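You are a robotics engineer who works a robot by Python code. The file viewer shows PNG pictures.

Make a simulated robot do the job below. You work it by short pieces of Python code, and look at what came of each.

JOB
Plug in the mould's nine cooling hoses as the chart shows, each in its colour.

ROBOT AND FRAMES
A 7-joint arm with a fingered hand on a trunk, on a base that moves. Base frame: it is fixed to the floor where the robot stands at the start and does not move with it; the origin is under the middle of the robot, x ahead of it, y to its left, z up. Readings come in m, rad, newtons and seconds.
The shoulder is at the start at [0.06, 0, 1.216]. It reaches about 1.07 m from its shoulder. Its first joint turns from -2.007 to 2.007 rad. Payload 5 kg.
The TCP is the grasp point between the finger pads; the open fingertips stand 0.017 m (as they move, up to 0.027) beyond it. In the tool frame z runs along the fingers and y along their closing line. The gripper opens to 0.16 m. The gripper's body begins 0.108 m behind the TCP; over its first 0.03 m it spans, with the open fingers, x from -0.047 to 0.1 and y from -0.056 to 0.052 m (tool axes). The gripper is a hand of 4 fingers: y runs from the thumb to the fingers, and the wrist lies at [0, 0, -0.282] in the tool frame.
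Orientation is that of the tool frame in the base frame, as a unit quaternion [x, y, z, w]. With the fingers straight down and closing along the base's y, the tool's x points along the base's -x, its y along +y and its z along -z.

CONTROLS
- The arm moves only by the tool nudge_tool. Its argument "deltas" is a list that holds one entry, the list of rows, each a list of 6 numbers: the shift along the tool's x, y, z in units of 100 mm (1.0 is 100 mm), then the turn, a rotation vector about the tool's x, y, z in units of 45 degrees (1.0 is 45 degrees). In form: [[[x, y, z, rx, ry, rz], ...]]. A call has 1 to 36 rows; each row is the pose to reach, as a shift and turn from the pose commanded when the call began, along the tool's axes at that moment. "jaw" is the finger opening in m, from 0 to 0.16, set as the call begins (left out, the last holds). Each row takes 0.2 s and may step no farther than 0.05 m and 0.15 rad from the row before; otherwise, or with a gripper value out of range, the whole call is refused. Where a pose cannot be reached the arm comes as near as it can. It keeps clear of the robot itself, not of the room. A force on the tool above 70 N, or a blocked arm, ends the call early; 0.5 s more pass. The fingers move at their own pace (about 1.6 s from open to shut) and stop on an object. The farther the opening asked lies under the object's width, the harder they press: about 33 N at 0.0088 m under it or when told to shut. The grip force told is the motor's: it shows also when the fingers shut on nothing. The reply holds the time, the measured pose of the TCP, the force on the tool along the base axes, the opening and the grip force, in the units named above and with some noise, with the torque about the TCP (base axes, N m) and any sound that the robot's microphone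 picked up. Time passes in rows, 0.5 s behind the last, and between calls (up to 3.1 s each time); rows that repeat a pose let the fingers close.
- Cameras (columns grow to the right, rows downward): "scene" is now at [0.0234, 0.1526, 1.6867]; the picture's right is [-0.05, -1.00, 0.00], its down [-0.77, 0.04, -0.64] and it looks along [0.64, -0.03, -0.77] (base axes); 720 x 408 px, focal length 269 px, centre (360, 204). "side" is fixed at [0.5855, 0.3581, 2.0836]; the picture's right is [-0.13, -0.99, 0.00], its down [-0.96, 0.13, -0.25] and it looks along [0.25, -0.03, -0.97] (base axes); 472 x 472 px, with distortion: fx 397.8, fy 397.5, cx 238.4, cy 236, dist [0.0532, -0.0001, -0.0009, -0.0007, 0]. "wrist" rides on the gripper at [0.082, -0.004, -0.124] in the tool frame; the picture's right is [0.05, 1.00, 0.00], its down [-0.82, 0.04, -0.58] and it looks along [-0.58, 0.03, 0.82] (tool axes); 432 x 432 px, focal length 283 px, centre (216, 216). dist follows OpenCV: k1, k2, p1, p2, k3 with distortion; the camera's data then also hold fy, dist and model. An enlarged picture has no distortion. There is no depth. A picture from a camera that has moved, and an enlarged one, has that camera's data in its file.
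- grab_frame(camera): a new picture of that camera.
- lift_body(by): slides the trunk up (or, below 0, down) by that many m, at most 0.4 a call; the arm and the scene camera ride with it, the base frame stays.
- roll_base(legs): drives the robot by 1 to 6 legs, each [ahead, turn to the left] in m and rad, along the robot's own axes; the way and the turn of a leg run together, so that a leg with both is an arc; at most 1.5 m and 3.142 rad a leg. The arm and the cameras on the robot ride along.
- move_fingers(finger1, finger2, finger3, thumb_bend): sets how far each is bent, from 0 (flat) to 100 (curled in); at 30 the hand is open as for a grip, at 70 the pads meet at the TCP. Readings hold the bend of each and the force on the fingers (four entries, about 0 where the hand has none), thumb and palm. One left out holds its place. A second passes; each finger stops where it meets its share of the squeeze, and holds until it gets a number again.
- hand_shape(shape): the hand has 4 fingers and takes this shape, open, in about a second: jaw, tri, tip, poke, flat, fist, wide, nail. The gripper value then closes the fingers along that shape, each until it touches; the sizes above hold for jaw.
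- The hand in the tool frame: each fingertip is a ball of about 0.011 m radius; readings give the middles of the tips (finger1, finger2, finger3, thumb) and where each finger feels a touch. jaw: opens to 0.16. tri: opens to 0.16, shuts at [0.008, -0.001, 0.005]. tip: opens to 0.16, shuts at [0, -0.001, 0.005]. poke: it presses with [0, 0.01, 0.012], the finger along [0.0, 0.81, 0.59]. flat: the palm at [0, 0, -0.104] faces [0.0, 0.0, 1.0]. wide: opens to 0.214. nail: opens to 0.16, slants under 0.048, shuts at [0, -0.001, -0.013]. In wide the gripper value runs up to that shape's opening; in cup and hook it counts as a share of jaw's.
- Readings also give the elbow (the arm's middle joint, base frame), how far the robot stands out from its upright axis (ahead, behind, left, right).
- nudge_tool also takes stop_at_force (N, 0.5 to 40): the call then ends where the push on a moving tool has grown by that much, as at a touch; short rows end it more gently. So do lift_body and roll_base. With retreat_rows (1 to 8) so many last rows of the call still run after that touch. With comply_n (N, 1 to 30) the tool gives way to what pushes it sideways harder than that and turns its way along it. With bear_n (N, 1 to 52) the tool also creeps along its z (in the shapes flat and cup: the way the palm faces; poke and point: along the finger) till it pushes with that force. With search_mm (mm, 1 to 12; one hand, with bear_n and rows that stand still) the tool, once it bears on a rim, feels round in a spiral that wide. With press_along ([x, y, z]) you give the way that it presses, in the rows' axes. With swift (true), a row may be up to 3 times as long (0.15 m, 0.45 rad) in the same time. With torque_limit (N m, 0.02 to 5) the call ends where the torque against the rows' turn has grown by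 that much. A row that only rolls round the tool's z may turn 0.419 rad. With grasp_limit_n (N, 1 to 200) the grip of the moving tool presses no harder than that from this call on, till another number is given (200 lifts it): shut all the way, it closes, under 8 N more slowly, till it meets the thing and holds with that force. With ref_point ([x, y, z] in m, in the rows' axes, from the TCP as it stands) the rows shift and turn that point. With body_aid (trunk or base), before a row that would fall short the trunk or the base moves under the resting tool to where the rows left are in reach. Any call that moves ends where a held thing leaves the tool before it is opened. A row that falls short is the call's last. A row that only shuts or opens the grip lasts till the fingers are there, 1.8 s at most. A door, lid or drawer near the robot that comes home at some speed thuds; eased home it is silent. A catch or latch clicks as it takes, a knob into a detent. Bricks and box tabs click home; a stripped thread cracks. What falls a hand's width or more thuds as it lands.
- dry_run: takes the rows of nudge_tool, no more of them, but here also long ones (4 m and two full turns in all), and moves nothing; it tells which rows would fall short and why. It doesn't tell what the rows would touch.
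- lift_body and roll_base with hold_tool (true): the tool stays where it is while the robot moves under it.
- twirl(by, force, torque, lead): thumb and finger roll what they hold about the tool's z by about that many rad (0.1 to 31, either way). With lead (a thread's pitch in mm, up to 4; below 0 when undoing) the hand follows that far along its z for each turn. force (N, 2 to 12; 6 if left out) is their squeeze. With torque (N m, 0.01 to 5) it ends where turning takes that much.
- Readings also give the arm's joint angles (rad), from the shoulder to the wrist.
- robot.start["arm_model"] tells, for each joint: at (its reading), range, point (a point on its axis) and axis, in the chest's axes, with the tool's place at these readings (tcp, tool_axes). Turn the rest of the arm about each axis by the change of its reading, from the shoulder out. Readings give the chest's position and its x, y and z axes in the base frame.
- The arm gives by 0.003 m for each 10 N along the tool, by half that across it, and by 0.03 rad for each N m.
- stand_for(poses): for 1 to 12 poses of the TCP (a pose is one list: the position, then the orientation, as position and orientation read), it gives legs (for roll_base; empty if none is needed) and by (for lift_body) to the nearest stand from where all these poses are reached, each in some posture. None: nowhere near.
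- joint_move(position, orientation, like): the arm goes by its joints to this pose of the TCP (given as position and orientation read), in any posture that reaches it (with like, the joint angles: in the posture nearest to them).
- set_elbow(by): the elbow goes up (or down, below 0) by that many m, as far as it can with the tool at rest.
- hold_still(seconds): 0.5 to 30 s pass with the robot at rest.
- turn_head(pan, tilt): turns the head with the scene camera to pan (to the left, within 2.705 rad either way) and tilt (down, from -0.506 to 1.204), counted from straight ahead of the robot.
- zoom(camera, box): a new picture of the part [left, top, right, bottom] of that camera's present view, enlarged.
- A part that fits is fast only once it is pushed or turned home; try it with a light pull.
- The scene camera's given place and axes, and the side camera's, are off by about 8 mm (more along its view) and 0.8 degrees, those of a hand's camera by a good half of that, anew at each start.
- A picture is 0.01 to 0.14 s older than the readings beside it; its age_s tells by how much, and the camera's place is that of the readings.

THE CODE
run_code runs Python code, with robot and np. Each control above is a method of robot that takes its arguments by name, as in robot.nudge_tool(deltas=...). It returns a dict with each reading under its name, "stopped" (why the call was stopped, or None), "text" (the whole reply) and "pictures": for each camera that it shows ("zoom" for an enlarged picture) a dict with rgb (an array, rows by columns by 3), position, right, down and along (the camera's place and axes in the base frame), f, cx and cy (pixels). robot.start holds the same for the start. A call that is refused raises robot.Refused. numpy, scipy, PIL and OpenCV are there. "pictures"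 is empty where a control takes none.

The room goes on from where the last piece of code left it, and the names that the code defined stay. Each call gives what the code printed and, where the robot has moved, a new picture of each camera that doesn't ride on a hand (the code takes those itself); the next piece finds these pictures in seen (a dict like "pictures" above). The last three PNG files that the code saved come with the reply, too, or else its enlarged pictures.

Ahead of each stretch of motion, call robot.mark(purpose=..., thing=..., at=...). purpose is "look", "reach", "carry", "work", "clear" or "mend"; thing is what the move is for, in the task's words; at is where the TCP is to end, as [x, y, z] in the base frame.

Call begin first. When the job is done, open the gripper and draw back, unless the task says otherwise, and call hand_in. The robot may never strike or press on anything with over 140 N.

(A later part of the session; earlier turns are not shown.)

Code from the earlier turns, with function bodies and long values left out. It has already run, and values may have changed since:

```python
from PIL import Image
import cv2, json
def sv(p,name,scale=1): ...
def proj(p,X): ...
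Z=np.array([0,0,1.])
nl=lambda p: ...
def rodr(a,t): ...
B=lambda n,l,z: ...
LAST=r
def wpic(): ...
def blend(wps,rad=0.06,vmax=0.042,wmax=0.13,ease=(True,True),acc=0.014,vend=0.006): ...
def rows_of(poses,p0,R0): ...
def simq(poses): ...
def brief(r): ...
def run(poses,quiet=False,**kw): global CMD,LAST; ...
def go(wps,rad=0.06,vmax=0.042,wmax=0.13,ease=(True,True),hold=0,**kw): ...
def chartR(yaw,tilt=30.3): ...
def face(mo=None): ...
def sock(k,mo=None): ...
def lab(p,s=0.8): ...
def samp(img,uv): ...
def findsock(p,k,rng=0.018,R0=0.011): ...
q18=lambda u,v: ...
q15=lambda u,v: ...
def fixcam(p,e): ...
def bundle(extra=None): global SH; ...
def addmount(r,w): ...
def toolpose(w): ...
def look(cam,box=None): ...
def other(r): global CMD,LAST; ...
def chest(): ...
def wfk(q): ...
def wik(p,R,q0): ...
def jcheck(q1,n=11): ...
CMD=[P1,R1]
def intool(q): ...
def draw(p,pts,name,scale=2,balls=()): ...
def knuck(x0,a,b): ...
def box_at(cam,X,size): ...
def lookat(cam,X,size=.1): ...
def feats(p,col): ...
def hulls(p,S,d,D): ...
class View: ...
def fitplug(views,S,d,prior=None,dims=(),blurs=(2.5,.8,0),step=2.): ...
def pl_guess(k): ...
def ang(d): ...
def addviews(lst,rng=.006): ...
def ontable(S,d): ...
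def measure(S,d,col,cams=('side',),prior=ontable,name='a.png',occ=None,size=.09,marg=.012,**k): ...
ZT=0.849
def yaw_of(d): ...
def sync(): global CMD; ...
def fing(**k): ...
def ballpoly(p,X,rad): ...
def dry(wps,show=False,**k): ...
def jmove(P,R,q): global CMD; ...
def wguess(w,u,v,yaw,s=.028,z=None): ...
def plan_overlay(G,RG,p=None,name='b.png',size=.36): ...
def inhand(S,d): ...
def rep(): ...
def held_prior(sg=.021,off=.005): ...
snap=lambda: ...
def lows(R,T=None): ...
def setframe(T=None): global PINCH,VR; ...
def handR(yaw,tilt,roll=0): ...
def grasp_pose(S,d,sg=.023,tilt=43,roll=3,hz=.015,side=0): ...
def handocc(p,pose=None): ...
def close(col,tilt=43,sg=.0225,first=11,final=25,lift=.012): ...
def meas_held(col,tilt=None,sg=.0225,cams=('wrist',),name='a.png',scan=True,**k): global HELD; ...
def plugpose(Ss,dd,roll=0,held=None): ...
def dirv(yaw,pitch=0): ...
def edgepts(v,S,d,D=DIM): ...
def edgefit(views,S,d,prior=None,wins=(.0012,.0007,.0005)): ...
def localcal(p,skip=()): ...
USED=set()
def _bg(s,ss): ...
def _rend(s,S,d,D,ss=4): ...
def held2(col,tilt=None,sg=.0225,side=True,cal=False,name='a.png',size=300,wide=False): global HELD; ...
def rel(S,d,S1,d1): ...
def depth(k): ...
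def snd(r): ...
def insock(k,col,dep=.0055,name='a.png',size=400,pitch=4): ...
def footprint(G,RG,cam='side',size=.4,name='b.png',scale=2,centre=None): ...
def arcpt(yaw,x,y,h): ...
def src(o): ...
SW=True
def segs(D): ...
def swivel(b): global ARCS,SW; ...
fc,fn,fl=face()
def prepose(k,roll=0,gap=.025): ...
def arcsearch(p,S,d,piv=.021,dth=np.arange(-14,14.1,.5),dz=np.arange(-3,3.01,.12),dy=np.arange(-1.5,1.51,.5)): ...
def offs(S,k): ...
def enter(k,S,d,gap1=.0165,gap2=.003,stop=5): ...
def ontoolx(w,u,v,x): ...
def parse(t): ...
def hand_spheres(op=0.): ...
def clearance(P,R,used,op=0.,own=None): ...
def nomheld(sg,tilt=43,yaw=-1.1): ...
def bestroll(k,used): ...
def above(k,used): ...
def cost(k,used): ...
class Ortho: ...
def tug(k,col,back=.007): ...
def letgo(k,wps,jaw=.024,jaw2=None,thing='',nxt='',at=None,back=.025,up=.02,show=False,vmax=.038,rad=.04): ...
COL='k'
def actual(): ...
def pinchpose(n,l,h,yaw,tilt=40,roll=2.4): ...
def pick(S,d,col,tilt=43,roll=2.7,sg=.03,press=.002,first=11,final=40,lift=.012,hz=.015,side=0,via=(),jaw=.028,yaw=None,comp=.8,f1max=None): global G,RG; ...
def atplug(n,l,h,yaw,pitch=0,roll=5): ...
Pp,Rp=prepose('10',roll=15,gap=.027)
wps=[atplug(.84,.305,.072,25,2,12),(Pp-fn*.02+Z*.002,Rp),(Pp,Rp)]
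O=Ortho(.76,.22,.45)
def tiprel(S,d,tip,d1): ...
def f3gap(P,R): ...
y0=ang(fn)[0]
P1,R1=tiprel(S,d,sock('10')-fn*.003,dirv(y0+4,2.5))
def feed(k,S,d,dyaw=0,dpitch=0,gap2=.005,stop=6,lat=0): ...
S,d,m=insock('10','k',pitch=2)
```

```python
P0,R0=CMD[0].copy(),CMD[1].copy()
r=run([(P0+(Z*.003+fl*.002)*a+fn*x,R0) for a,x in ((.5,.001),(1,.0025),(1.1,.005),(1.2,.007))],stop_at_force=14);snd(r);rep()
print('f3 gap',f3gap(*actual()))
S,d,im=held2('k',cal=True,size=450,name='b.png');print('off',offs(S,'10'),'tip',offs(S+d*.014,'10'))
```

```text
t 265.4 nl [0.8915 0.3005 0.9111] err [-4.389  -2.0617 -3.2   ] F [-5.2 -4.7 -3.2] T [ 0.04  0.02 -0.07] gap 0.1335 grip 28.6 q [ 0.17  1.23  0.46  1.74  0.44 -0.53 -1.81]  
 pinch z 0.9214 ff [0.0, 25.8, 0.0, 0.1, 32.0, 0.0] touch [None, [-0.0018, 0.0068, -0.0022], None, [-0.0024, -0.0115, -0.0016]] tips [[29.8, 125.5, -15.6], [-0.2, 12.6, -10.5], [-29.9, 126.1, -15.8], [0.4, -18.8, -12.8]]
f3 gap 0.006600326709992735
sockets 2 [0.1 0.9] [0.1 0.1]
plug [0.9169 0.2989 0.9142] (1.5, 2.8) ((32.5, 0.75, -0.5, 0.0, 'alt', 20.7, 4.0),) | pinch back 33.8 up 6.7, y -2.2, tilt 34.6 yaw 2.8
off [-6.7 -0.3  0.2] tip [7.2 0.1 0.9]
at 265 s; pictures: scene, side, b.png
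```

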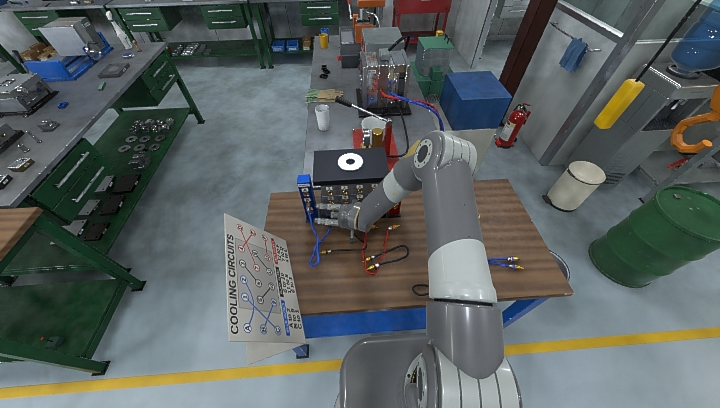

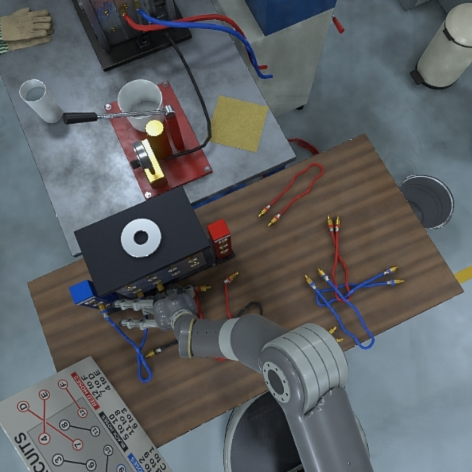

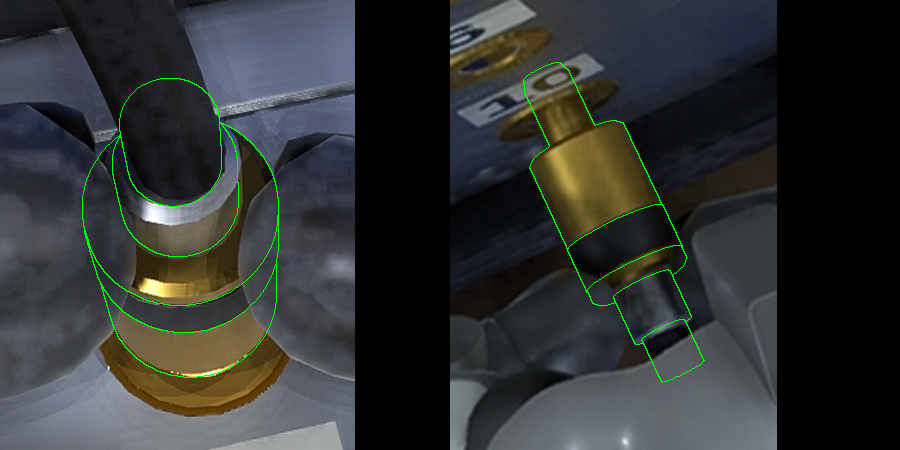

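```python
P0,R0=CMD[0].copy(),CMD[1].copy();M=S-d*.023
def rotM(M,dyaw,dpitch,P0,R0):
    Rm=rodr(Z,np.radians(dyaw))@rodr(fl,-np.radians(dpitch));return M+Rm@(P0-M),Rm@R0
ps=[]
for a,x in ((.4,.003),(.8,.007),(1,.011),(1,.014)):
    P1,R1=rotM(M,-.7*a,-2*a,P0,R0);ps.append((P1+fn*x-fl*.001*a+Z*.001*a,R1))
r=run(ps);snd(r);rep()
print('f3 gap',f3gap(*actual()))
S,d,m=insock('10','k',pitch=1)
```

```text
t 266.5 nl [0.8985 0.3028 0.9122] err [-11.4435   1.2665  -3.0307] F [-18.3  -2.7  -0.3] T [ 0.03 -0.05 -0.11] gap 0.1339 grip 33.3 q [ 0.13  1.22  0.42  1.69  0.47 -0.43 -1.83]  {'heard': 'snap'}
  >> ['heard: snap']
 pinch z 0.9211 ff [0.0, 30.7, 0.0, 0.0, 35.8, 0.1] touch [None, [-0.002, 0.005, -0.0022], None, [-0.0031, -0.0124, -0.0017]] tips [[29.8, 125.5, -15.6], [-0.2, 12.6, -10.5], [-29.9, 126.1, -15.8], [-0.6, -20.2, -12.8]]
f3 gap -0.005728400468790291
sockets 2 [-0.6 -0.5] [0.3 0. ]
gap 0.1 mm dir (-0.0, 0.1) (26.3, -0.3999999999999915, 0.8, -0.8, 'alt', 18.6, -3.5999999999999943) pinch back 31.2 left -0.9 up 5.9
at 267 s; pictures: scene, side, a.png
```

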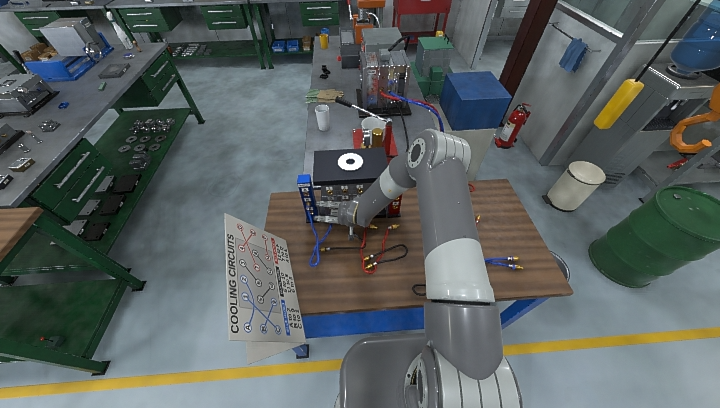

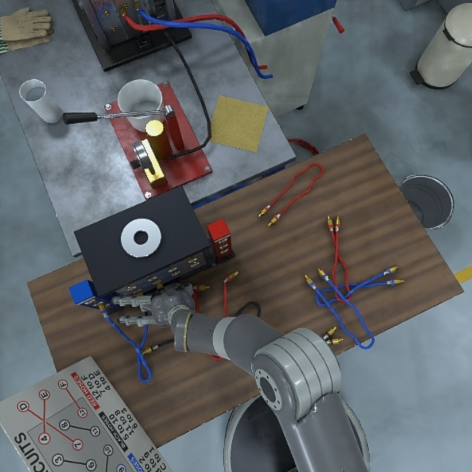

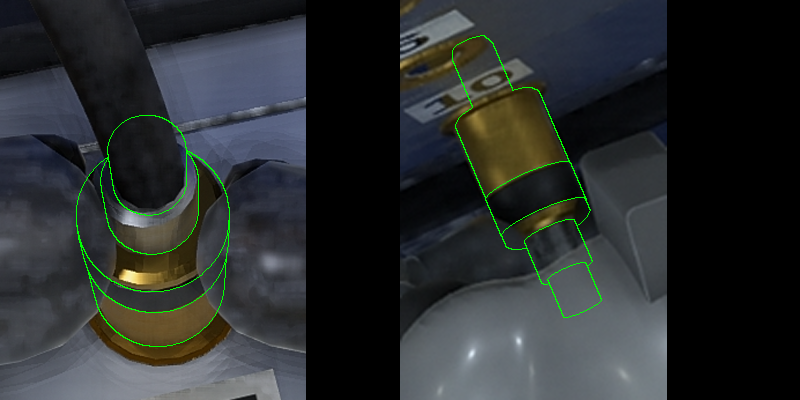

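```python
USED.add('10')
O=Ortho(.74,.30,.4);O.show('a.png')
sv(lookat('scene',B(.74,.30,ZT+.01),.45),'b.png',1.5);sv(look('wrist'),'c.png',1.5)
```

```text
at 267 s; pictures: a.png, b.png, c.png
```

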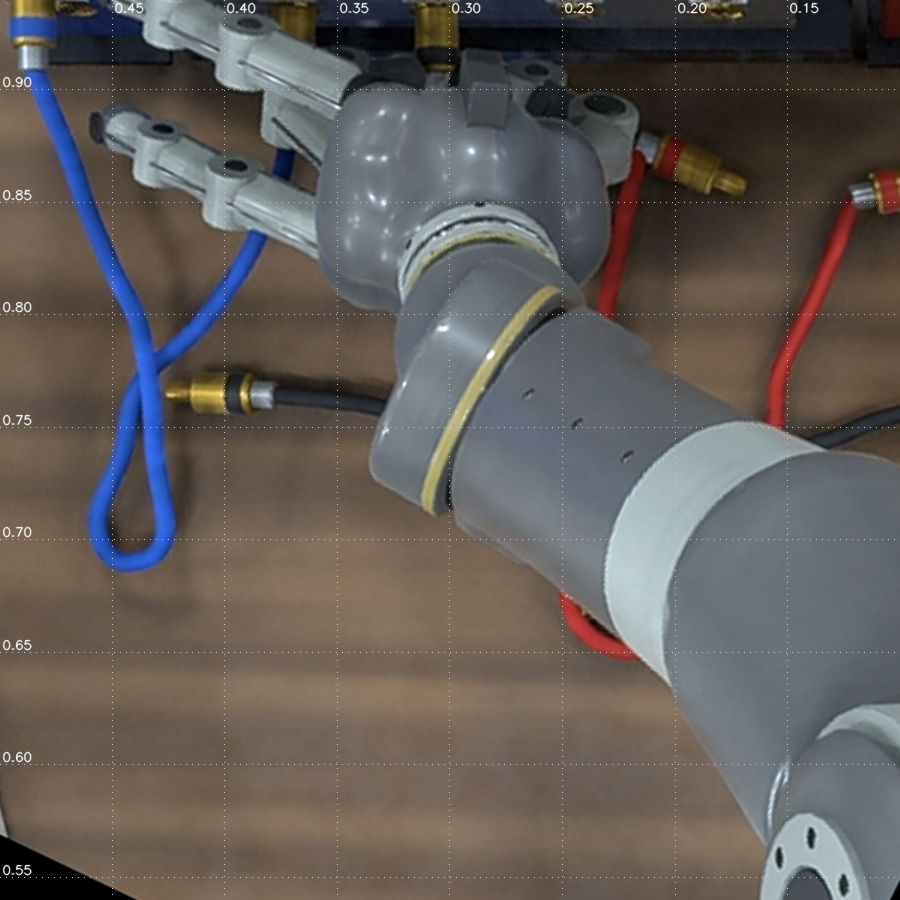

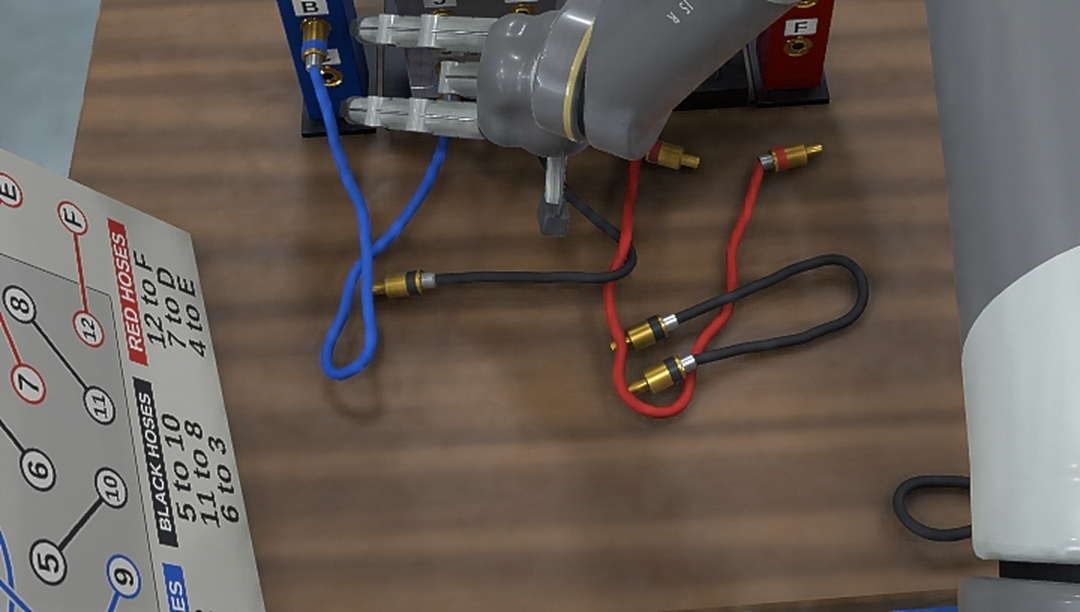

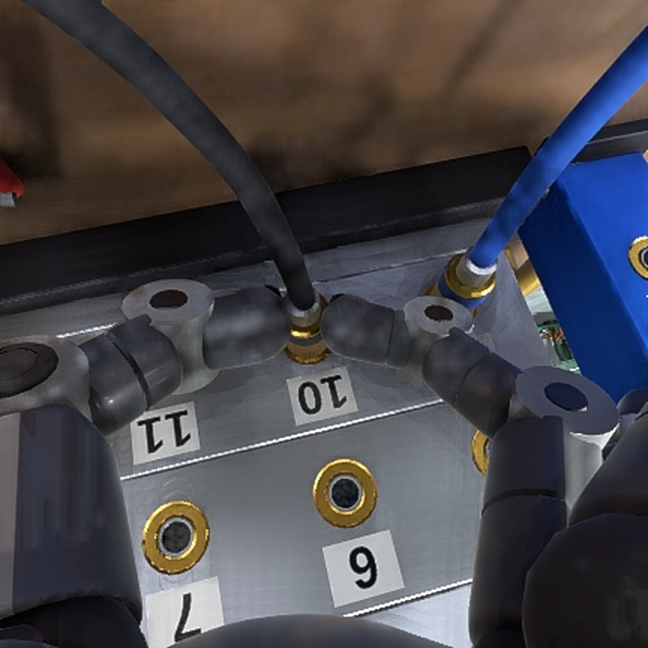

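```python
def guess(O,tip,fer):
    t_=O.pt(*tip);f_=O.pt(*fer);d=(t_-f_)/np.linalg.norm(t_-f_);return (t_+f_)/2+d*.0115,d
S,d,im=measure(*guess(O,(165,393),(274,396)),'k');Sp,dp=S,d
G,RG=grasp_pose(S,d,sg=.028,tilt=39,roll=2.2)
O.show('b.png',hands=[(G,RG,.009)],plugs=[(S,d)],hmax=.06)
P0,R0=CMD
def tryp(wps,**k):
    poses=blend([tuple(CMD)]+wps,**k);sub=poses if len(poses)<=36 else [poses[int(i)] for i in np.linspace(0,len(poses)-1,36)]
    r=robot.dry_run(deltas=[rows_of(sub,*CMD)]);print(len(poses),r['text'].split('\nfingertips')[0]);print(simq(poses)[::2].round(2));return poses
tryp([(P0-fn*.04+Z*.03,R0),pinchpose(.78,.30,.13,45,39,5),(G+Z*.06-dp*.04,RG),(G,RG)],rad=.04);
```

```text
plug [0.7658 0.4138 0.8555] (87.3, -9.9) 82
18 every row is in reach
[[ 0.13  1.19  0.42  1.7   0.48 -0.43 -1.83  0.  ]
 [ 0.2   1.12  0.47  1.86  0.4  -0.49 -1.83  0.  ]
 [ 0.32  1.12  0.54  1.92  0.13 -0.42 -1.93  0.  ]
 [ 0.43  1.14  0.6   1.95 -0.13 -0.3  -2.05  0.  ]
 [ 0.54  1.17  0.68  1.96 -0.39 -0.13 -2.2   0.  ]
 [ 0.63  1.3   0.79  1.86 -0.63  0.13 -2.4   0.  ]
 [ 0.65  1.44  0.9   1.73 -0.78  0.41 -2.68  0.  ]
 [ 0.6   1.55  0.94  1.59 -0.85  0.63 -2.94  0.  ]
 [ 0.51  1.65  0.93  1.47 -0.86  0.63 -2.98  0.  ]]
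at 267 s; pictures: scene, side, a.png, b.png
```

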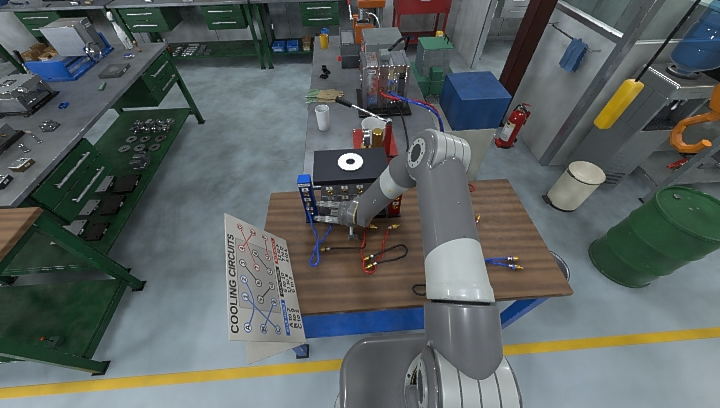

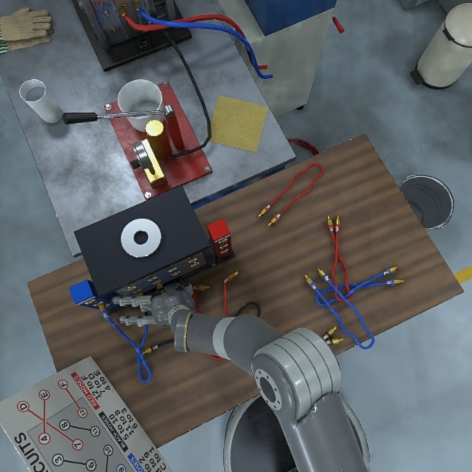

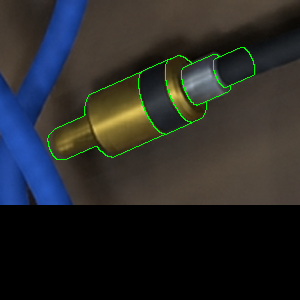

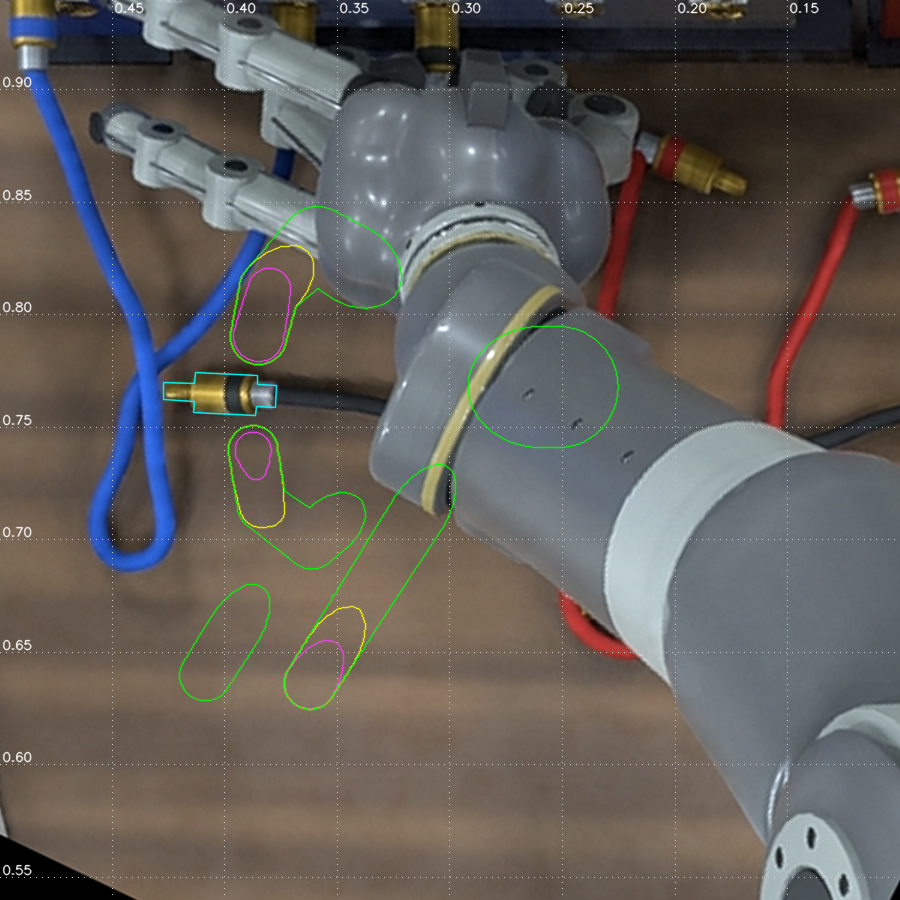

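```python
tug('10','k',back=.004);insock('10','k',pitch=0,dep=.001,name='c.png')
r=letgo('10',[pinchpose(.80,.31,.135,35,39,5),(G+Z*.085-dp*.035,RG),(G+Z*.03-dp*.028,RG),(G+Z*.014-dp*.004,RG)],jaw=.028,thing='black hose plug in port 10',nxt='black hose, second plug',at=G,rad=.03,vmax=.03);rep()
S,d,im=measure(Sp,dp,'k',cams=('side','wrist'),occ=handocc,prior=lambda S,d:((S[2]-d[2]*.014-ZT-.0105)/.002)**2+(d[2]/.15)**2)
sv(look('wrist'),'b.png',1.5)
```

```text
tug: F [ 6.8 -0.4  0.6] hand came back 0.8 mm
sockets 2 [0.1 0.3] [0.1 0. ]
gap 0.6 mm dir (0.4, 0.4) (28.3, 1.6000000000000103, 0.7, -0.8, 'alt', 19.8, -1.5999999999999925) pinch back 32.7 left -1.4 up 5.9
t 273.7 nl [0.7598 0.3905 0.8682] err [-2.0698  0.0378 -0.5777] F [-0.2 -0.8  0.4] T [-0.01 -0.01  0.  ] gap 0.0272 grip 0.0 q [ 0.54  1.67  0.97  1.5  -0.96  0.64 -2.92]  
 pinch z 0.8784 ff [0.0, 0.0, 0.0, 0.0, 0.0, 0.0] touch None tips [[29.7, 125.3, -15.3], [0.0, 24.1, -12.1], [-30.4, 124.6, -15.0], [0.3, -26.9, -14.4]]
plug [0.7653 0.4114 0.8596] (85.9, -15.5) 206
at 274 s; pictures: scene, side, c.png, a.png, b.png
```

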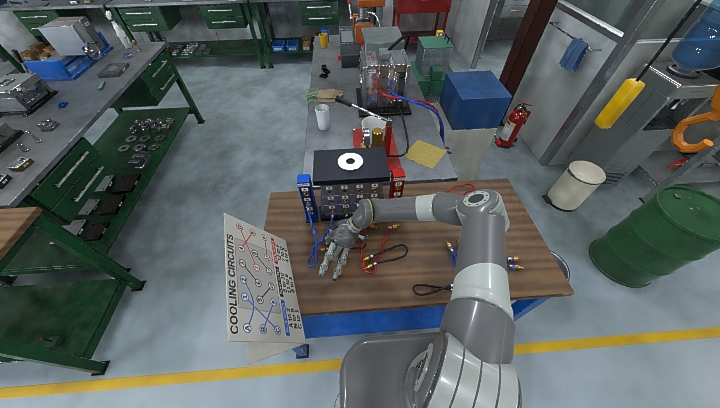

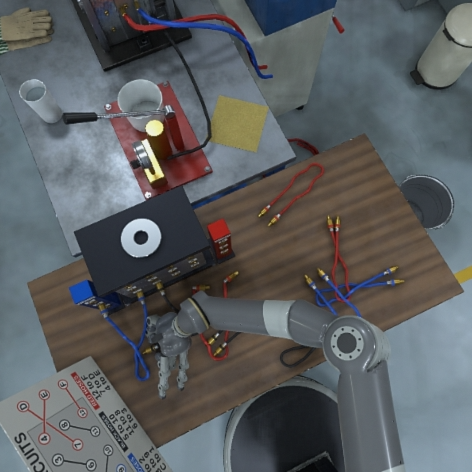

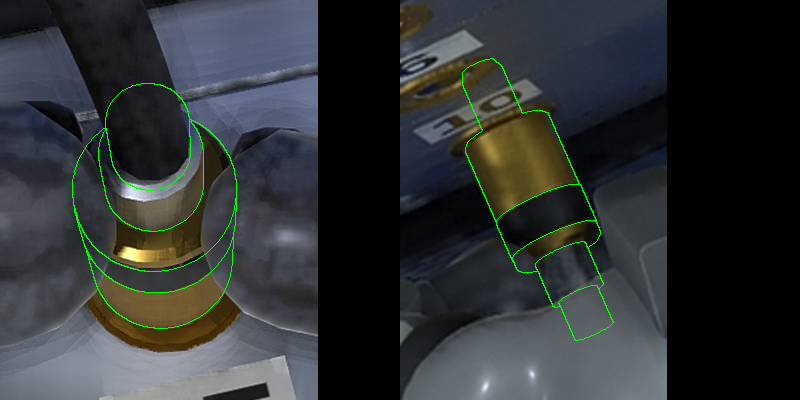

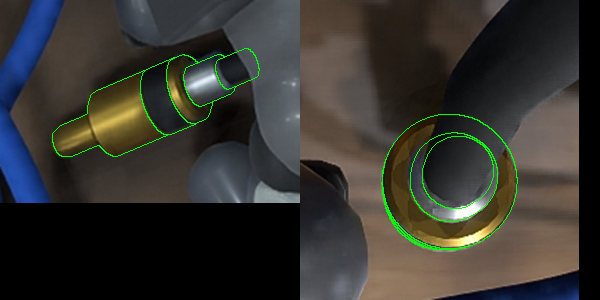

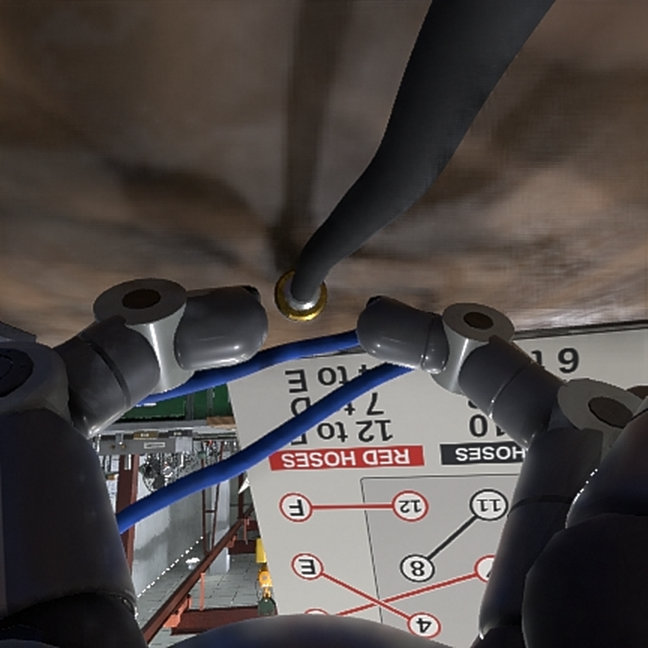

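```python
freeprior=lambda S,d:0
def relpinch(S,d):
    P,R=actual();v=P+R@np.array([0,-.0012,-.013])-S;y=np.cross(Z,d);y/=np.linalg.norm(y)
    print('pinch back %.1f left %.1f up %.1f | tilt %.1f yaw %.1f'%(-v@d*1e3,v@y*1e3,v@np.cross(d,y)*1e3,np.degrees(np.arcsin(d@R[:,2])),np.degrees(np.arcsin(d@R[:,1]))))
def airpose(S,d,sg=.029,tilt=44,roll=0,up=.005):
    s,dt=nomheld(sg,tilt,-1.5);t=np.radians(tilt);s=s+np.array([np.sin(t),0,np.cos(t)])*(up-.0056)+np.array([0,-.0004,-.0007])
    return plugpose(S,d,roll,held=(s,dt))
G,RG=airpose(S,d)
e=(actual()[0]-CMD[0])*.8;print(nl(e)*1e3,clearance(G,RG,USED,op=.009)[:3])
G=G-e
r=run(dry([(G,RG)],vmax=.008,wmax=.08,show=True));rep()
S,d,im=measure(S,d,'k',cams=('side','wrist'),occ=handocc,prior=freeprior);relpinch(S,d)
```

```text
[-1.5886  0.9639 -0.3081] [(np.float64(0.000896189212399711), 'f1-bench'), (np.float64(0.036892330804850125), 'th-9'), (np.float64(0.06143752141431173), 'th-10')]
3 rows
[[ 0.49  1.61  0.92  1.52 -0.98  0.58 -2.81  0.  ]]
t 274.7 nl [0.7638 0.3902 0.859 ] err [-0.2022  0.0247 -2.0943] F [ 0.  -0.3  1.1] T [-0.06  0.1  -0.02] gap 0.0279 grip 0.1 q [ 0.37  1.49  0.8   1.57 -1.02  0.46 -2.57]  
 pinch z 0.8706 ff [0.9, 0.0, 0.0, 0.0, 0.1, 0.1] touch [[0.0357, 0.1248, -0.0071], None, None, None] tips [[29.7, 125.3, -15.3], [0.0, 24.1, -12.1], [-30.4, 124.6, -15.0], [0.3, -26.9, -14.4]]
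plug [0.766  0.4121 0.8561] (88.5, -18.9) 248
pinch back 31.3 left 0.1 up 4.6 | tilt 47.3 yaw 1.0
at 275 s; pictures: scene, side, a.png
```

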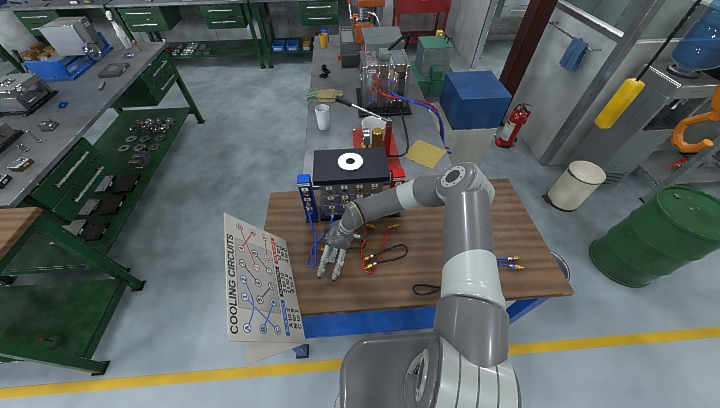

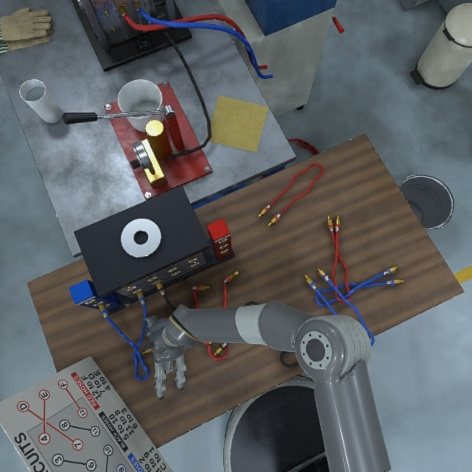

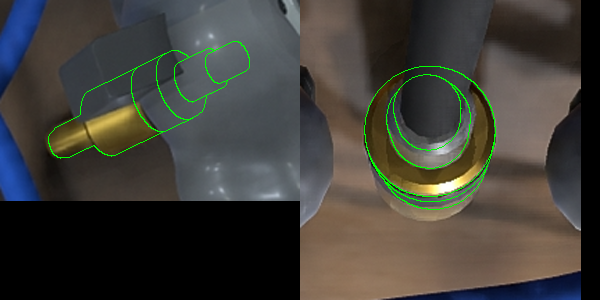

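```python
ok=close('k')
if ok: S,d,im=held2('k',tilt=44,sg=.03,side=False,size=450)
sv(look('wrist'),'b.png',1.5)
```

```text
pinch z 0.8718 ff [3.5, 7.9, 0.0, 0.0, 8.4, 0.1] touch [[0.034, 0.1208, -0.0049], [0.001, 0.0057, -0.0046], None, [-0.0027, -0.0115, -0.0041]] tips [[29.9, 121.0, -11.9], [-0.6, 14.1, -12.1], [-29.8, 114.3, -6.6], [0.3, -20.5, -14.0]]
 pinch z 0.8827 ff [3.9, 21.2, 0.0, 0.1, 21.1, 0.0] touch [[0.0349, 0.1036, 0.0093], [-0.0005, 0.0064, -0.0017], None, [-0.0002, -0.0108, -0.0009]] tips [[29.4, 100.7, 0.9], [0.4, 13.5, -10.7], [-30.1, 95.1, 4.8], [0.3, -18.9, -13.3]]
 pinch z 0.8820 ff [0.0, 22.2, 0.0, 0.0, 22.2, 0.0] touch [None, [-0.0006, 0.0076, -0.0014], None, [-0.0002, -0.011, 0.0]] tips [[30.0, 126.2, -16.4], [0.4, 13.5, -10.7], [-30.3, 122.9, -13.1], [-0.5, -19.7, -12.2]]
plug [0.7669 0.4164 0.8654] (86.8, -11.9) (25.0, 3.5, -2.6, 1.0, 'alt', 20.7, 0.0) | pinch back 32.6 up 8.6, y -1.3, tilt 40.3 yaw -0.7
at 279 s; pictures: scene, side, a.png, b.png
```

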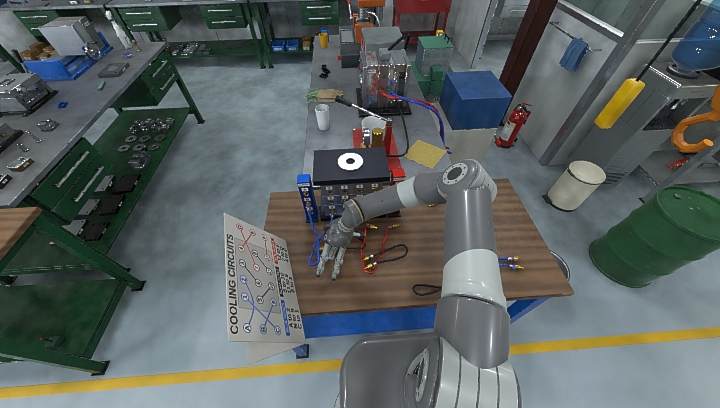

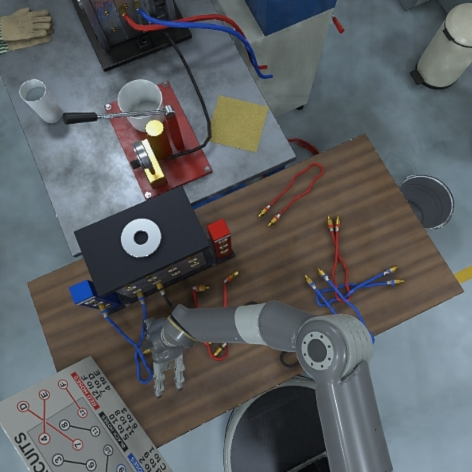

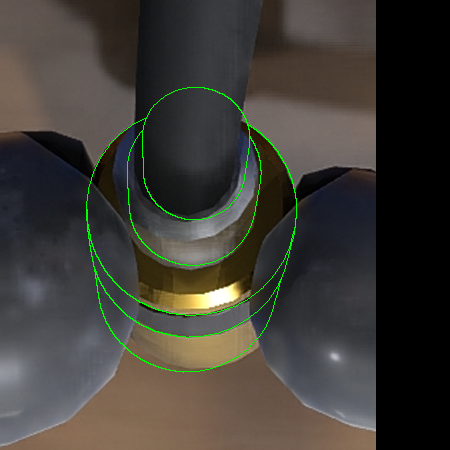

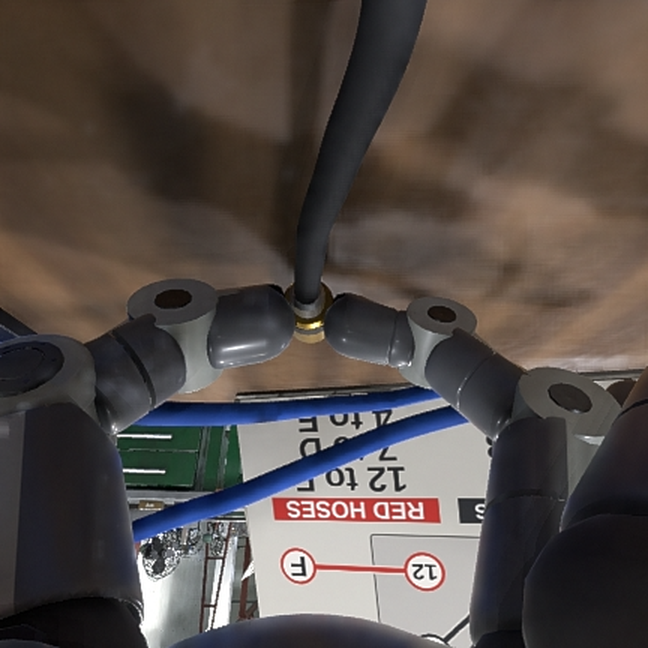

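```python
Pp,Rp=prepose('5',roll=10,gap=.028)
robot.mark(purpose='carry',thing='black hose, second plug, to port 5',at=(Pp+fn*.028).tolist())
wps=[atplug(.762,.375,.04,85,-8,2),atplug(.775,.365,.10,65,-3,6),atplug(.83,.365,.135,28,0,12),(Pp-fn*.02+Z*.003,Rp),(Pp,Rp)]
r=run(dry(wps,rad=.025,vmax=.022,wmax=.125,show=True));rep()
S,d,im=held2('k',cal=True,size=450,wide=True)
print('off',offs(S,'5'),'tip',offs(S+d*.014,'5'),'f3 gap',f3gap(*actual()))
sv(look('wrist'),'b.png',1.5)
```

```text
16 rows
[[ 0.43  1.46  0.82  1.61 -1.01  0.48 -2.59  0.  ]
 [ 0.58  1.4   0.85  1.77 -0.94  0.35 -2.45  0.  ]
 [ 0.5   1.2   0.71  1.92 -0.72 -0.04 -2.    0.  ]
 [ 0.28  1.05  0.52  2.   -0.26 -0.38 -1.75  0.  ]
 [-0.    1.    0.36  1.98  0.29 -0.59 -1.63  0.  ]
 [-0.18  1.02  0.25  1.85  0.61 -0.58 -1.65  0.  ]]
t 283.0 nl [0.8691 0.3604 0.9708] err [-1.5177 -0.3139 -3.3738] F [ 0.2  0.4 -1.9] T [ 0.   -0.03  0.04] gap 0.1334 grip 23.1 q [-0.18  1.03  0.25  1.85  0.61 -0.59 -1.64]  
 pinch z 0.9821 ff [0.0, 22.1, 0.1, 0.1, 23.4, 0.0] touch [None, [-0.0005, 0.0049, -0.0005], None, [-0.0001, -0.0124, 0.0002]] tips [[30.0, 126.2, -16.4], [-0.2, 12.6, -10.6], [-30.4, 124.0, -15.4], [0.2, -18.9, -11.3]]
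sockets 4 [0.9 1.3] [0.2 0.4]
plug [0.8937 0.36   0.9728] (3.6, 4.8) ((24.8, 0.0, 0.2, 0.0, 'alt', 19.9, 3.25),) | pinch back 30.6 up 8.9, y -2.0, tilt 36.0 yaw 3.8
off [-30.2   0.7  -1.2] tip [-16.3   1.6  -0.1] f3 gap 0.0322625873005475
at 283 s; pictures: scene, side, a.png, b.png
```

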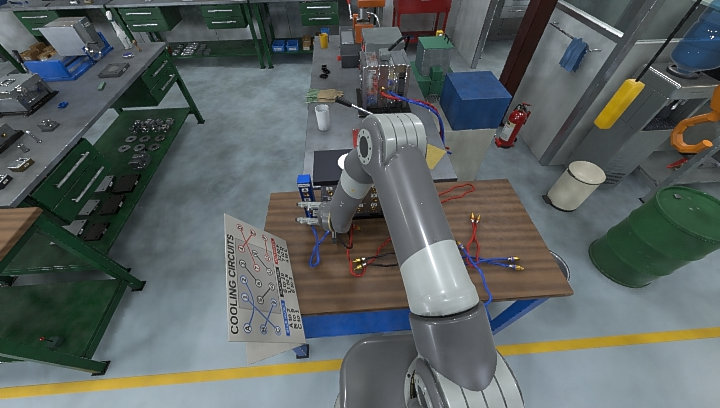

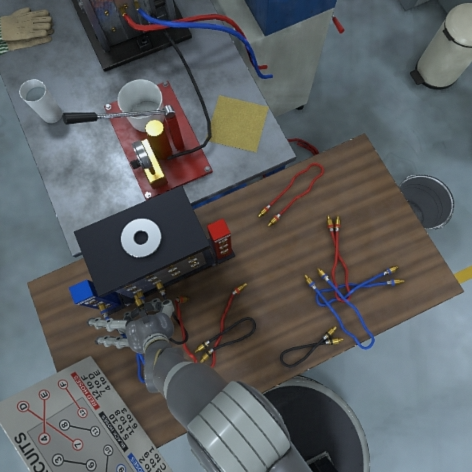

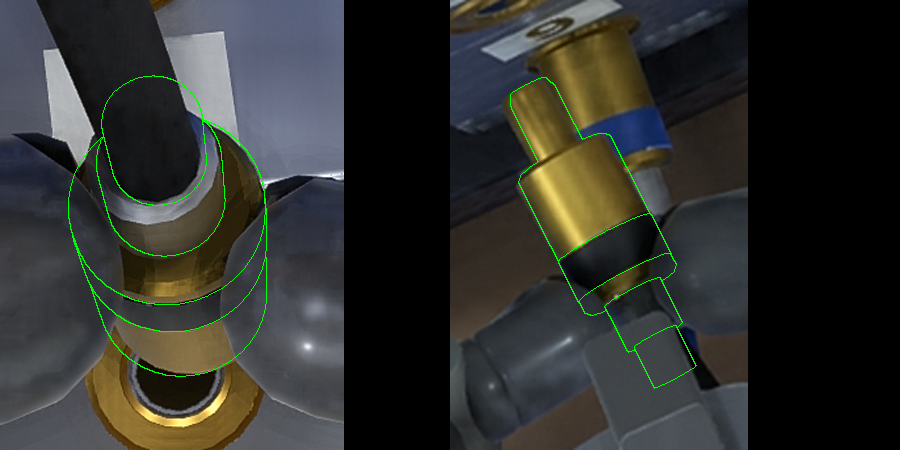

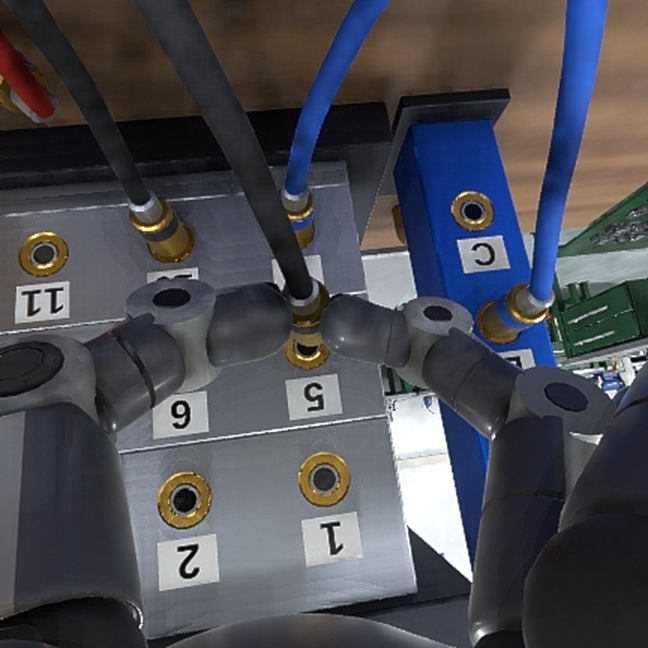

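```python
def mouth(k,col,S,d,yaw=2.,pitch=1.5,dist=.003,name='a.png',**kw):
    P1,R1=tiprel(S,d,sock(k)-fn*dist,dirv(y0+yaw,pitch))
    r=run(dry([(P1,R1)],vmax=.008),quiet=True)
    if r['stopped']: raise RuntimeError('stopped')
    S,d,im=held2(col,cal=True,size=450,name=name,**kw);o=offs(S+d*.014,k)
    print('tip',o,'dir',ang(d),'f3 gap %.1f'%(f3gap(*actual())*1e3),'F',nl(np.array(r['force'])).round(1));return S,d,o
robot.mark(purpose='work',thing='black hose plug, port 5',at=(CMD[0]+fn*.03).tolist())
S,d,o=mouth('5','k',S,d,yaw=2.5,pitch=2)
if np.hypot(o[1],o[2])<2.5:
    r=feed('5',S,d,dyaw=1.5,dpitch=0,gap2=.004,stop=7);rep()
    S,d,im=held2('k',cal=True,size=450,name='b.png');print('off',offs(S,'5'),'tip',offs(S+d*.014,'5'),'f3 gap',f3gap(*actual()))
```

```text
sockets 3 [ 1.1 -0.2] [0.2 0.1]
plug [0.9068 0.3588 0.9764] (4.7, 6.9) ((19.7, 2.5, -0.4, 0.0, 'alt', 17.3, -1.0),) | pinch back 30.6 up 9.6, y -2.9, tilt 31.7 yaw 7.3
tip [-3.3  0.7  4.1] dir (4.7, 6.9) f3 gap 13.9 F [-0.8 -1.6 -1.1]
at 284 s; pictures: scene, side, a.png
```

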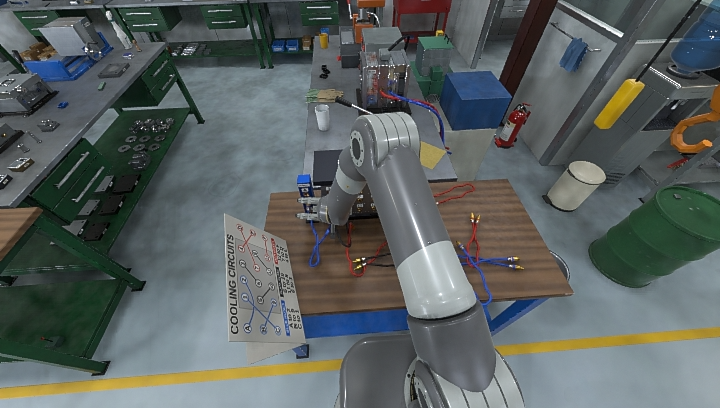

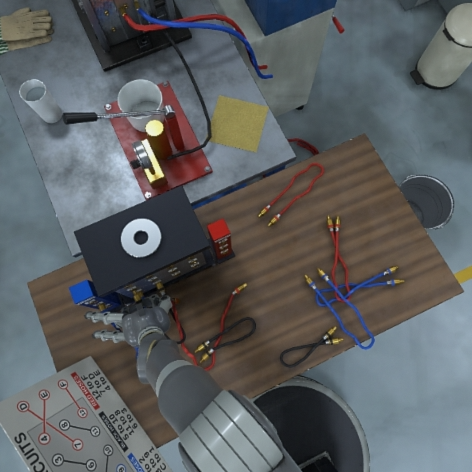

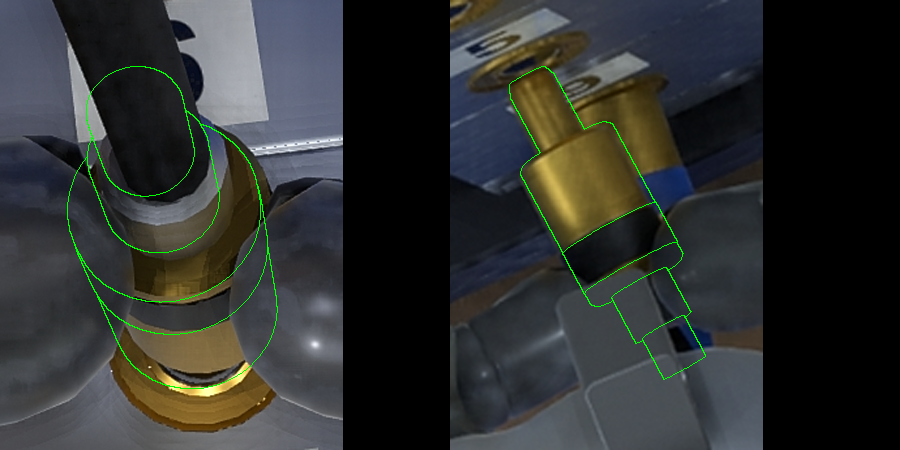

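```python
def arcscore(p,S,d,piv,dth,dz,dy):
    k=p['f']/((S-p['position'])@p['along']);I=lab(p,max(1.,round(k*1.2e-4,1)))*np.array([.5,1,1],np.float32);gy,gx=np.gradient(I,axis=(0,1));gx=(gx*k*1e-3).astype(np.float32);gy=(gy*k*1e-3).astype(np.float32)
    C=S-d*piv;y=np.cross(Z,d);y/=np.linalg.norm(y);up0=np.cross(d,y);out=[]
    cv_={'b':np.array([0,.1,-1.]),'r':np.array([-.1,1.,-.2]),'k':np.array([-.55,-.1,-.83])}[COL]
    arcs=[(-.028,.0053,70,1.,np.array([0,.1,1.])),(-.025,.009,28,1.3,cv_),(-.017,.009,25,1.6,-cv_),(-.0007,.0089,24,1.2,None),(-.0364,.0053,70,.7,None),(-.021,.009,20,-.4,None)]+[(s,.009,20,-.3,None) for s in (-.013,-.0105,-.008,-.0055,-.0038)]
    if not SW: arcs.append((-.037,.0041,75,1.,None))
    for t in dth:
        dd=rodr(y,-np.radians(t))@d;V=p['position']-C;V-=dd*(V@dd);V/=np.linalg.norm(V);W=np.cross(dd,V);tot=0
        for s,r_,half,wt,sg_ in arcs:
            a=np.radians(np.linspace(-half,half,13 if half>40 else 9));E=np.cos(a)[:,None]*V+np.sin(a)[:,None]*W;X=C+dd*(s+piv)+E*r_
            tn=proj(p,X+np.cross(dd,E)*1e-4)-proj(p,X);nr=np.c_[-tn[:,1],tn[:,0]];nr/=np.linalg.norm(nr,axis=1)[:,None]
            nr*=np.sign(((proj(p,X+E*1e-4)-proj(p,X))*nr).sum(1))[:,None]
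            uv=proj(p,X[None,None]+dz[:,None,None,None]*1e-3*up0+dy[None,:,None,None]*1e-3*y).astype(np.float32)
            sh=uv.shape;u=uv[...,0].reshape(sh[0],-1);v=uv[...,1].reshape(sh[0],-1)
            g=cv2.remap(gx,u,v,cv2.INTER_LINEAR).reshape(*sh[:3],3)*nr[:,0,None]+cv2.remap(gy,u,v,cv2.INTER_LINEAR).reshape(*sh[:3],3)*nr[:,1,None]
            m=np.linalg.norm(g,axis=-1) if sg_ is None else g@sg_
            tot=tot+wt*(np.sign(m)*np.sqrt(np.minimum(np.abs(m),80))).mean(-1)
        out.append(tot)
    return np.array(out),C,y,up0
def arcsearch(p,S,d,piv=.021,dth=np.arange(-14,14.1,.5),dz=np.arange(-3,3.01,.12),dy=np.arange(-1.5,1.51,.5),pen=0.):
    A,C,y,up0=arcscore(p,S,d,piv,dth,dz,dy);A=A-pen*np.abs(dth)[:,None,None]
    a,i,j=np.unravel_index(A.argmax(),A.shape);m=A.max((1,2));far=np.abs(dth-dth[a])>3;dd=rodr(y,-np.radians(dth[a]))@d
    return C+up0*dz[i]*1e-3+y*dy[j]*1e-3+dd*piv,dd,(round(float(A.max()),1),round(float(dth[a]),1),round(float(dz[i]),1),round(float(dy[j]),1),'alt',round(float(m[far].max()),1) if far.any() else 0)
_handocc0=handocc
def handocc(p,pose=None):
    pose=pose or toolpose(wpic());out=_handocc0(p,pose);P,R=pose
    if p['cam']!='wrist':
        out.append(cv2.convexHull(np.vstack([ballpoly(p,P+R@np.array(a),r_) for a,r_ in (((-.035,0,-.125),.014),((-.05,0,-.105),.014))]).astype(np.float32))[:,0])
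    return out
def held2(col,tilt=None,sg=.03,side='side',cal=False,name='a.png',size=400,wide=False,up=.006):
    global HELD,COL
    COL=col;w=wpic();P,R=toolpose(w);sh=localcal(look('wrist',[20,20,412,412])) if cal else np.zeros(3);P=P+sh
    T=np.array(LAST['fingertips']);m=P+R@(T[1]*.56+T[3]*.44)
    if tilt is not None:
        s_,d_=nomheld(sg,tilt,0);S,d=P+R@s_-np.cross(R@d_,R[:,1])*(up-.0056),R@d_
    else: S,d=P+R@HELD[0],R@HELD[1]
    pw=lookat('wrist',S-d*.018,.055);pw['position']=pw['position']+sh
    vs=[View(pw,col,S,d,occ=handocc(pw,(P,R)),marg=.008)]
    S,d,info=arcsearch(pw,S,d,piv=.024,dth=np.arange(-14,(30.1 if wide else 14.1),.5),dz=np.arange(-4.5,4.51,.12),dy=np.arange(-2,2.01,.5),pen=.05)
    if side:
        ps=lookat('side' if side is True else side,S-d*.012,.09);v=View(ps,col,S,d,occ=handocc(ps,(P,R)),marg=.012);vs.append(v)
    for it in range(2):
        if side:
            S0,d0=S,d;y=np.cross(Z,d0);y/=np.linalg.norm(y);u=np.cross(d0,y)
            pr=lambda S,d:(((S-S0)@u)/.0003)**2+(((d-d0)@u)/.01)**2+(((S-S0)@d0)/.003)**2+(((d-d0)@y)/.08)**2+(((S-d*.031-S0+d0*.031)@y)/.0003)**2
            S,d,D,f=fitplug([v],S,d,prior=pr,blurs=(1.,.4) if it==0 else (.4,),step=1.2)
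        tip=S+d*.014;S1,d1,info2=arcsearch(pw,S,d,piv=.024,dth=np.arange(-3,3.1,.25),dz=np.arange(-1.2,1.21,.06),dy=np.arange(-1,1.01,.2))
        if side:
            y=np.cross(Z,d1);y/=np.linalg.norm(y);rear=S1-d1*.031;t1=S1+d1*.014;t1+=y*((tip-t1)@y);d=(t1-rear)/np.linalg.norm(t1-rear);S=rear+d*.031
        else: S,d=S1,d1
    im=np.hstack([v.show(S,d,size=size) for v in vs])
    if name: Image.fromarray(im).save(name)
    HELD=(R.T@(S-P),R.T@d);v=m-S;n_=np.cross(d,R[:,1])
    print('plug',nl(S),ang(d),info,info2[:4],'| back %.1f up %.1f, y %.1f, tilt %.1f yaw %.1f'%(-v@d*1e3,v@n_*1e3,(R.T@(S-P-d*.02))[1]*1e3,np.degrees(np.arcsin(d@R[:,2])),np.degrees(np.arcsin(d@R[:,1]))))
    return S,d,im
S,d,im=held2('k',cal=True,size=450);print('tip',offs(S+d*.014,'5'))
```

```text
sockets 3 [ 1.1 -0.2] [0.2 0.1]
plug [0.907  0.3589 0.9746] (3.1, 2.5) (26.2, -4.5, 0.1, 1.0, 'alt', 21.3) (28.1, -0.2, 0.1, 0.2) | back 31.5 up 9.2, y -2.4, tilt 35.9 yaw 4.9
tip [-3.   0.4  1.3]
at 284 s; pictures: a.png
```

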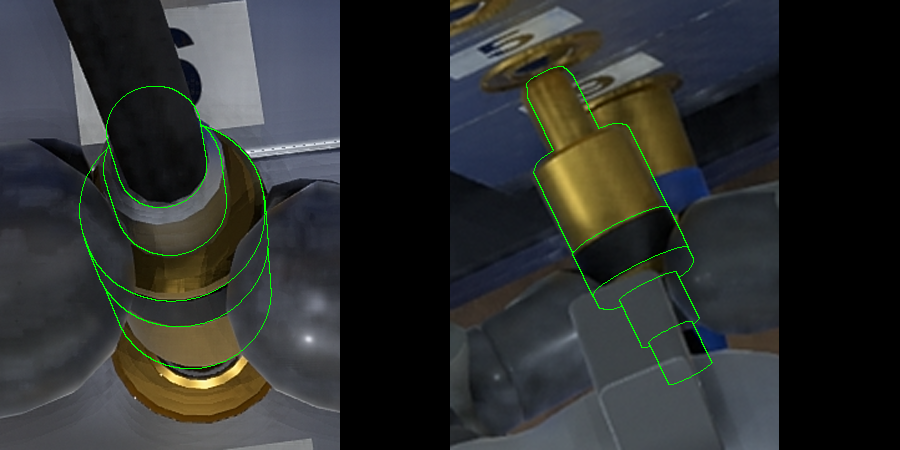

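```python
r=feed('5',S,d,dyaw=1.0,dpitch=0,gap2=.004,stop=7);rep()
S,d,im=held2('k',cal=True,size=450,name='b.png');print('off',offs(S,'5'),'tip',offs(S+d*.014,'5'),'f3 gap',f3gap(*actual()))
```

```text
t 286.1 nl [0.8921 0.3596 0.9743] err [0. 0. 0.] F [ 1.7 -2.5 -0.3] T [ 0.02 -0.01 -0.02] gap 0.1334 grip 22.6 q [-0.23  1.02  0.18  1.76  0.66 -0.43 -1.71] STOP stopped in row 6: the force on the tool changed by as much as was asked; the commanded pose now lies on the row's line, as far along as the tool got 
  >> ["stopped in row 6: the force on the tool changed by as much as was asked; the commanded pose now lies on the row's line, as far along as the tool got"]
 pinch z 0.9844 ff [0.0, 20.8, 0.0, 0.0, 24.9, 0.1] touch [None, [0.0002, 0.0051, -0.0004], None, [0.0004, -0.0123, 0.0002]] tips [[30.0, 126.2, -16.4], [-0.2, 12.6, -10.6], [-30.4, 124.0, -15.4], [0.2, -18.9, -11.3]]
sockets 3 [0.8 1.1] [0.  0.2]
plug [0.9136 0.3574 0.9745] (1.2, 3.2) (28.6, 1.0, -0.1, 0.0, 'alt', 20.5) (29.9, 0.2, 0.1, 0.2) | back 29.1 up 8.7, y -2.5, tilt 34.9 yaw 2.8
off [-10.2  -1.9   0.6] tip [ 3.7 -1.5  1.3] f3 gap 0.0055357901087164894
at 286 s; pictures: scene, side, b.png
```

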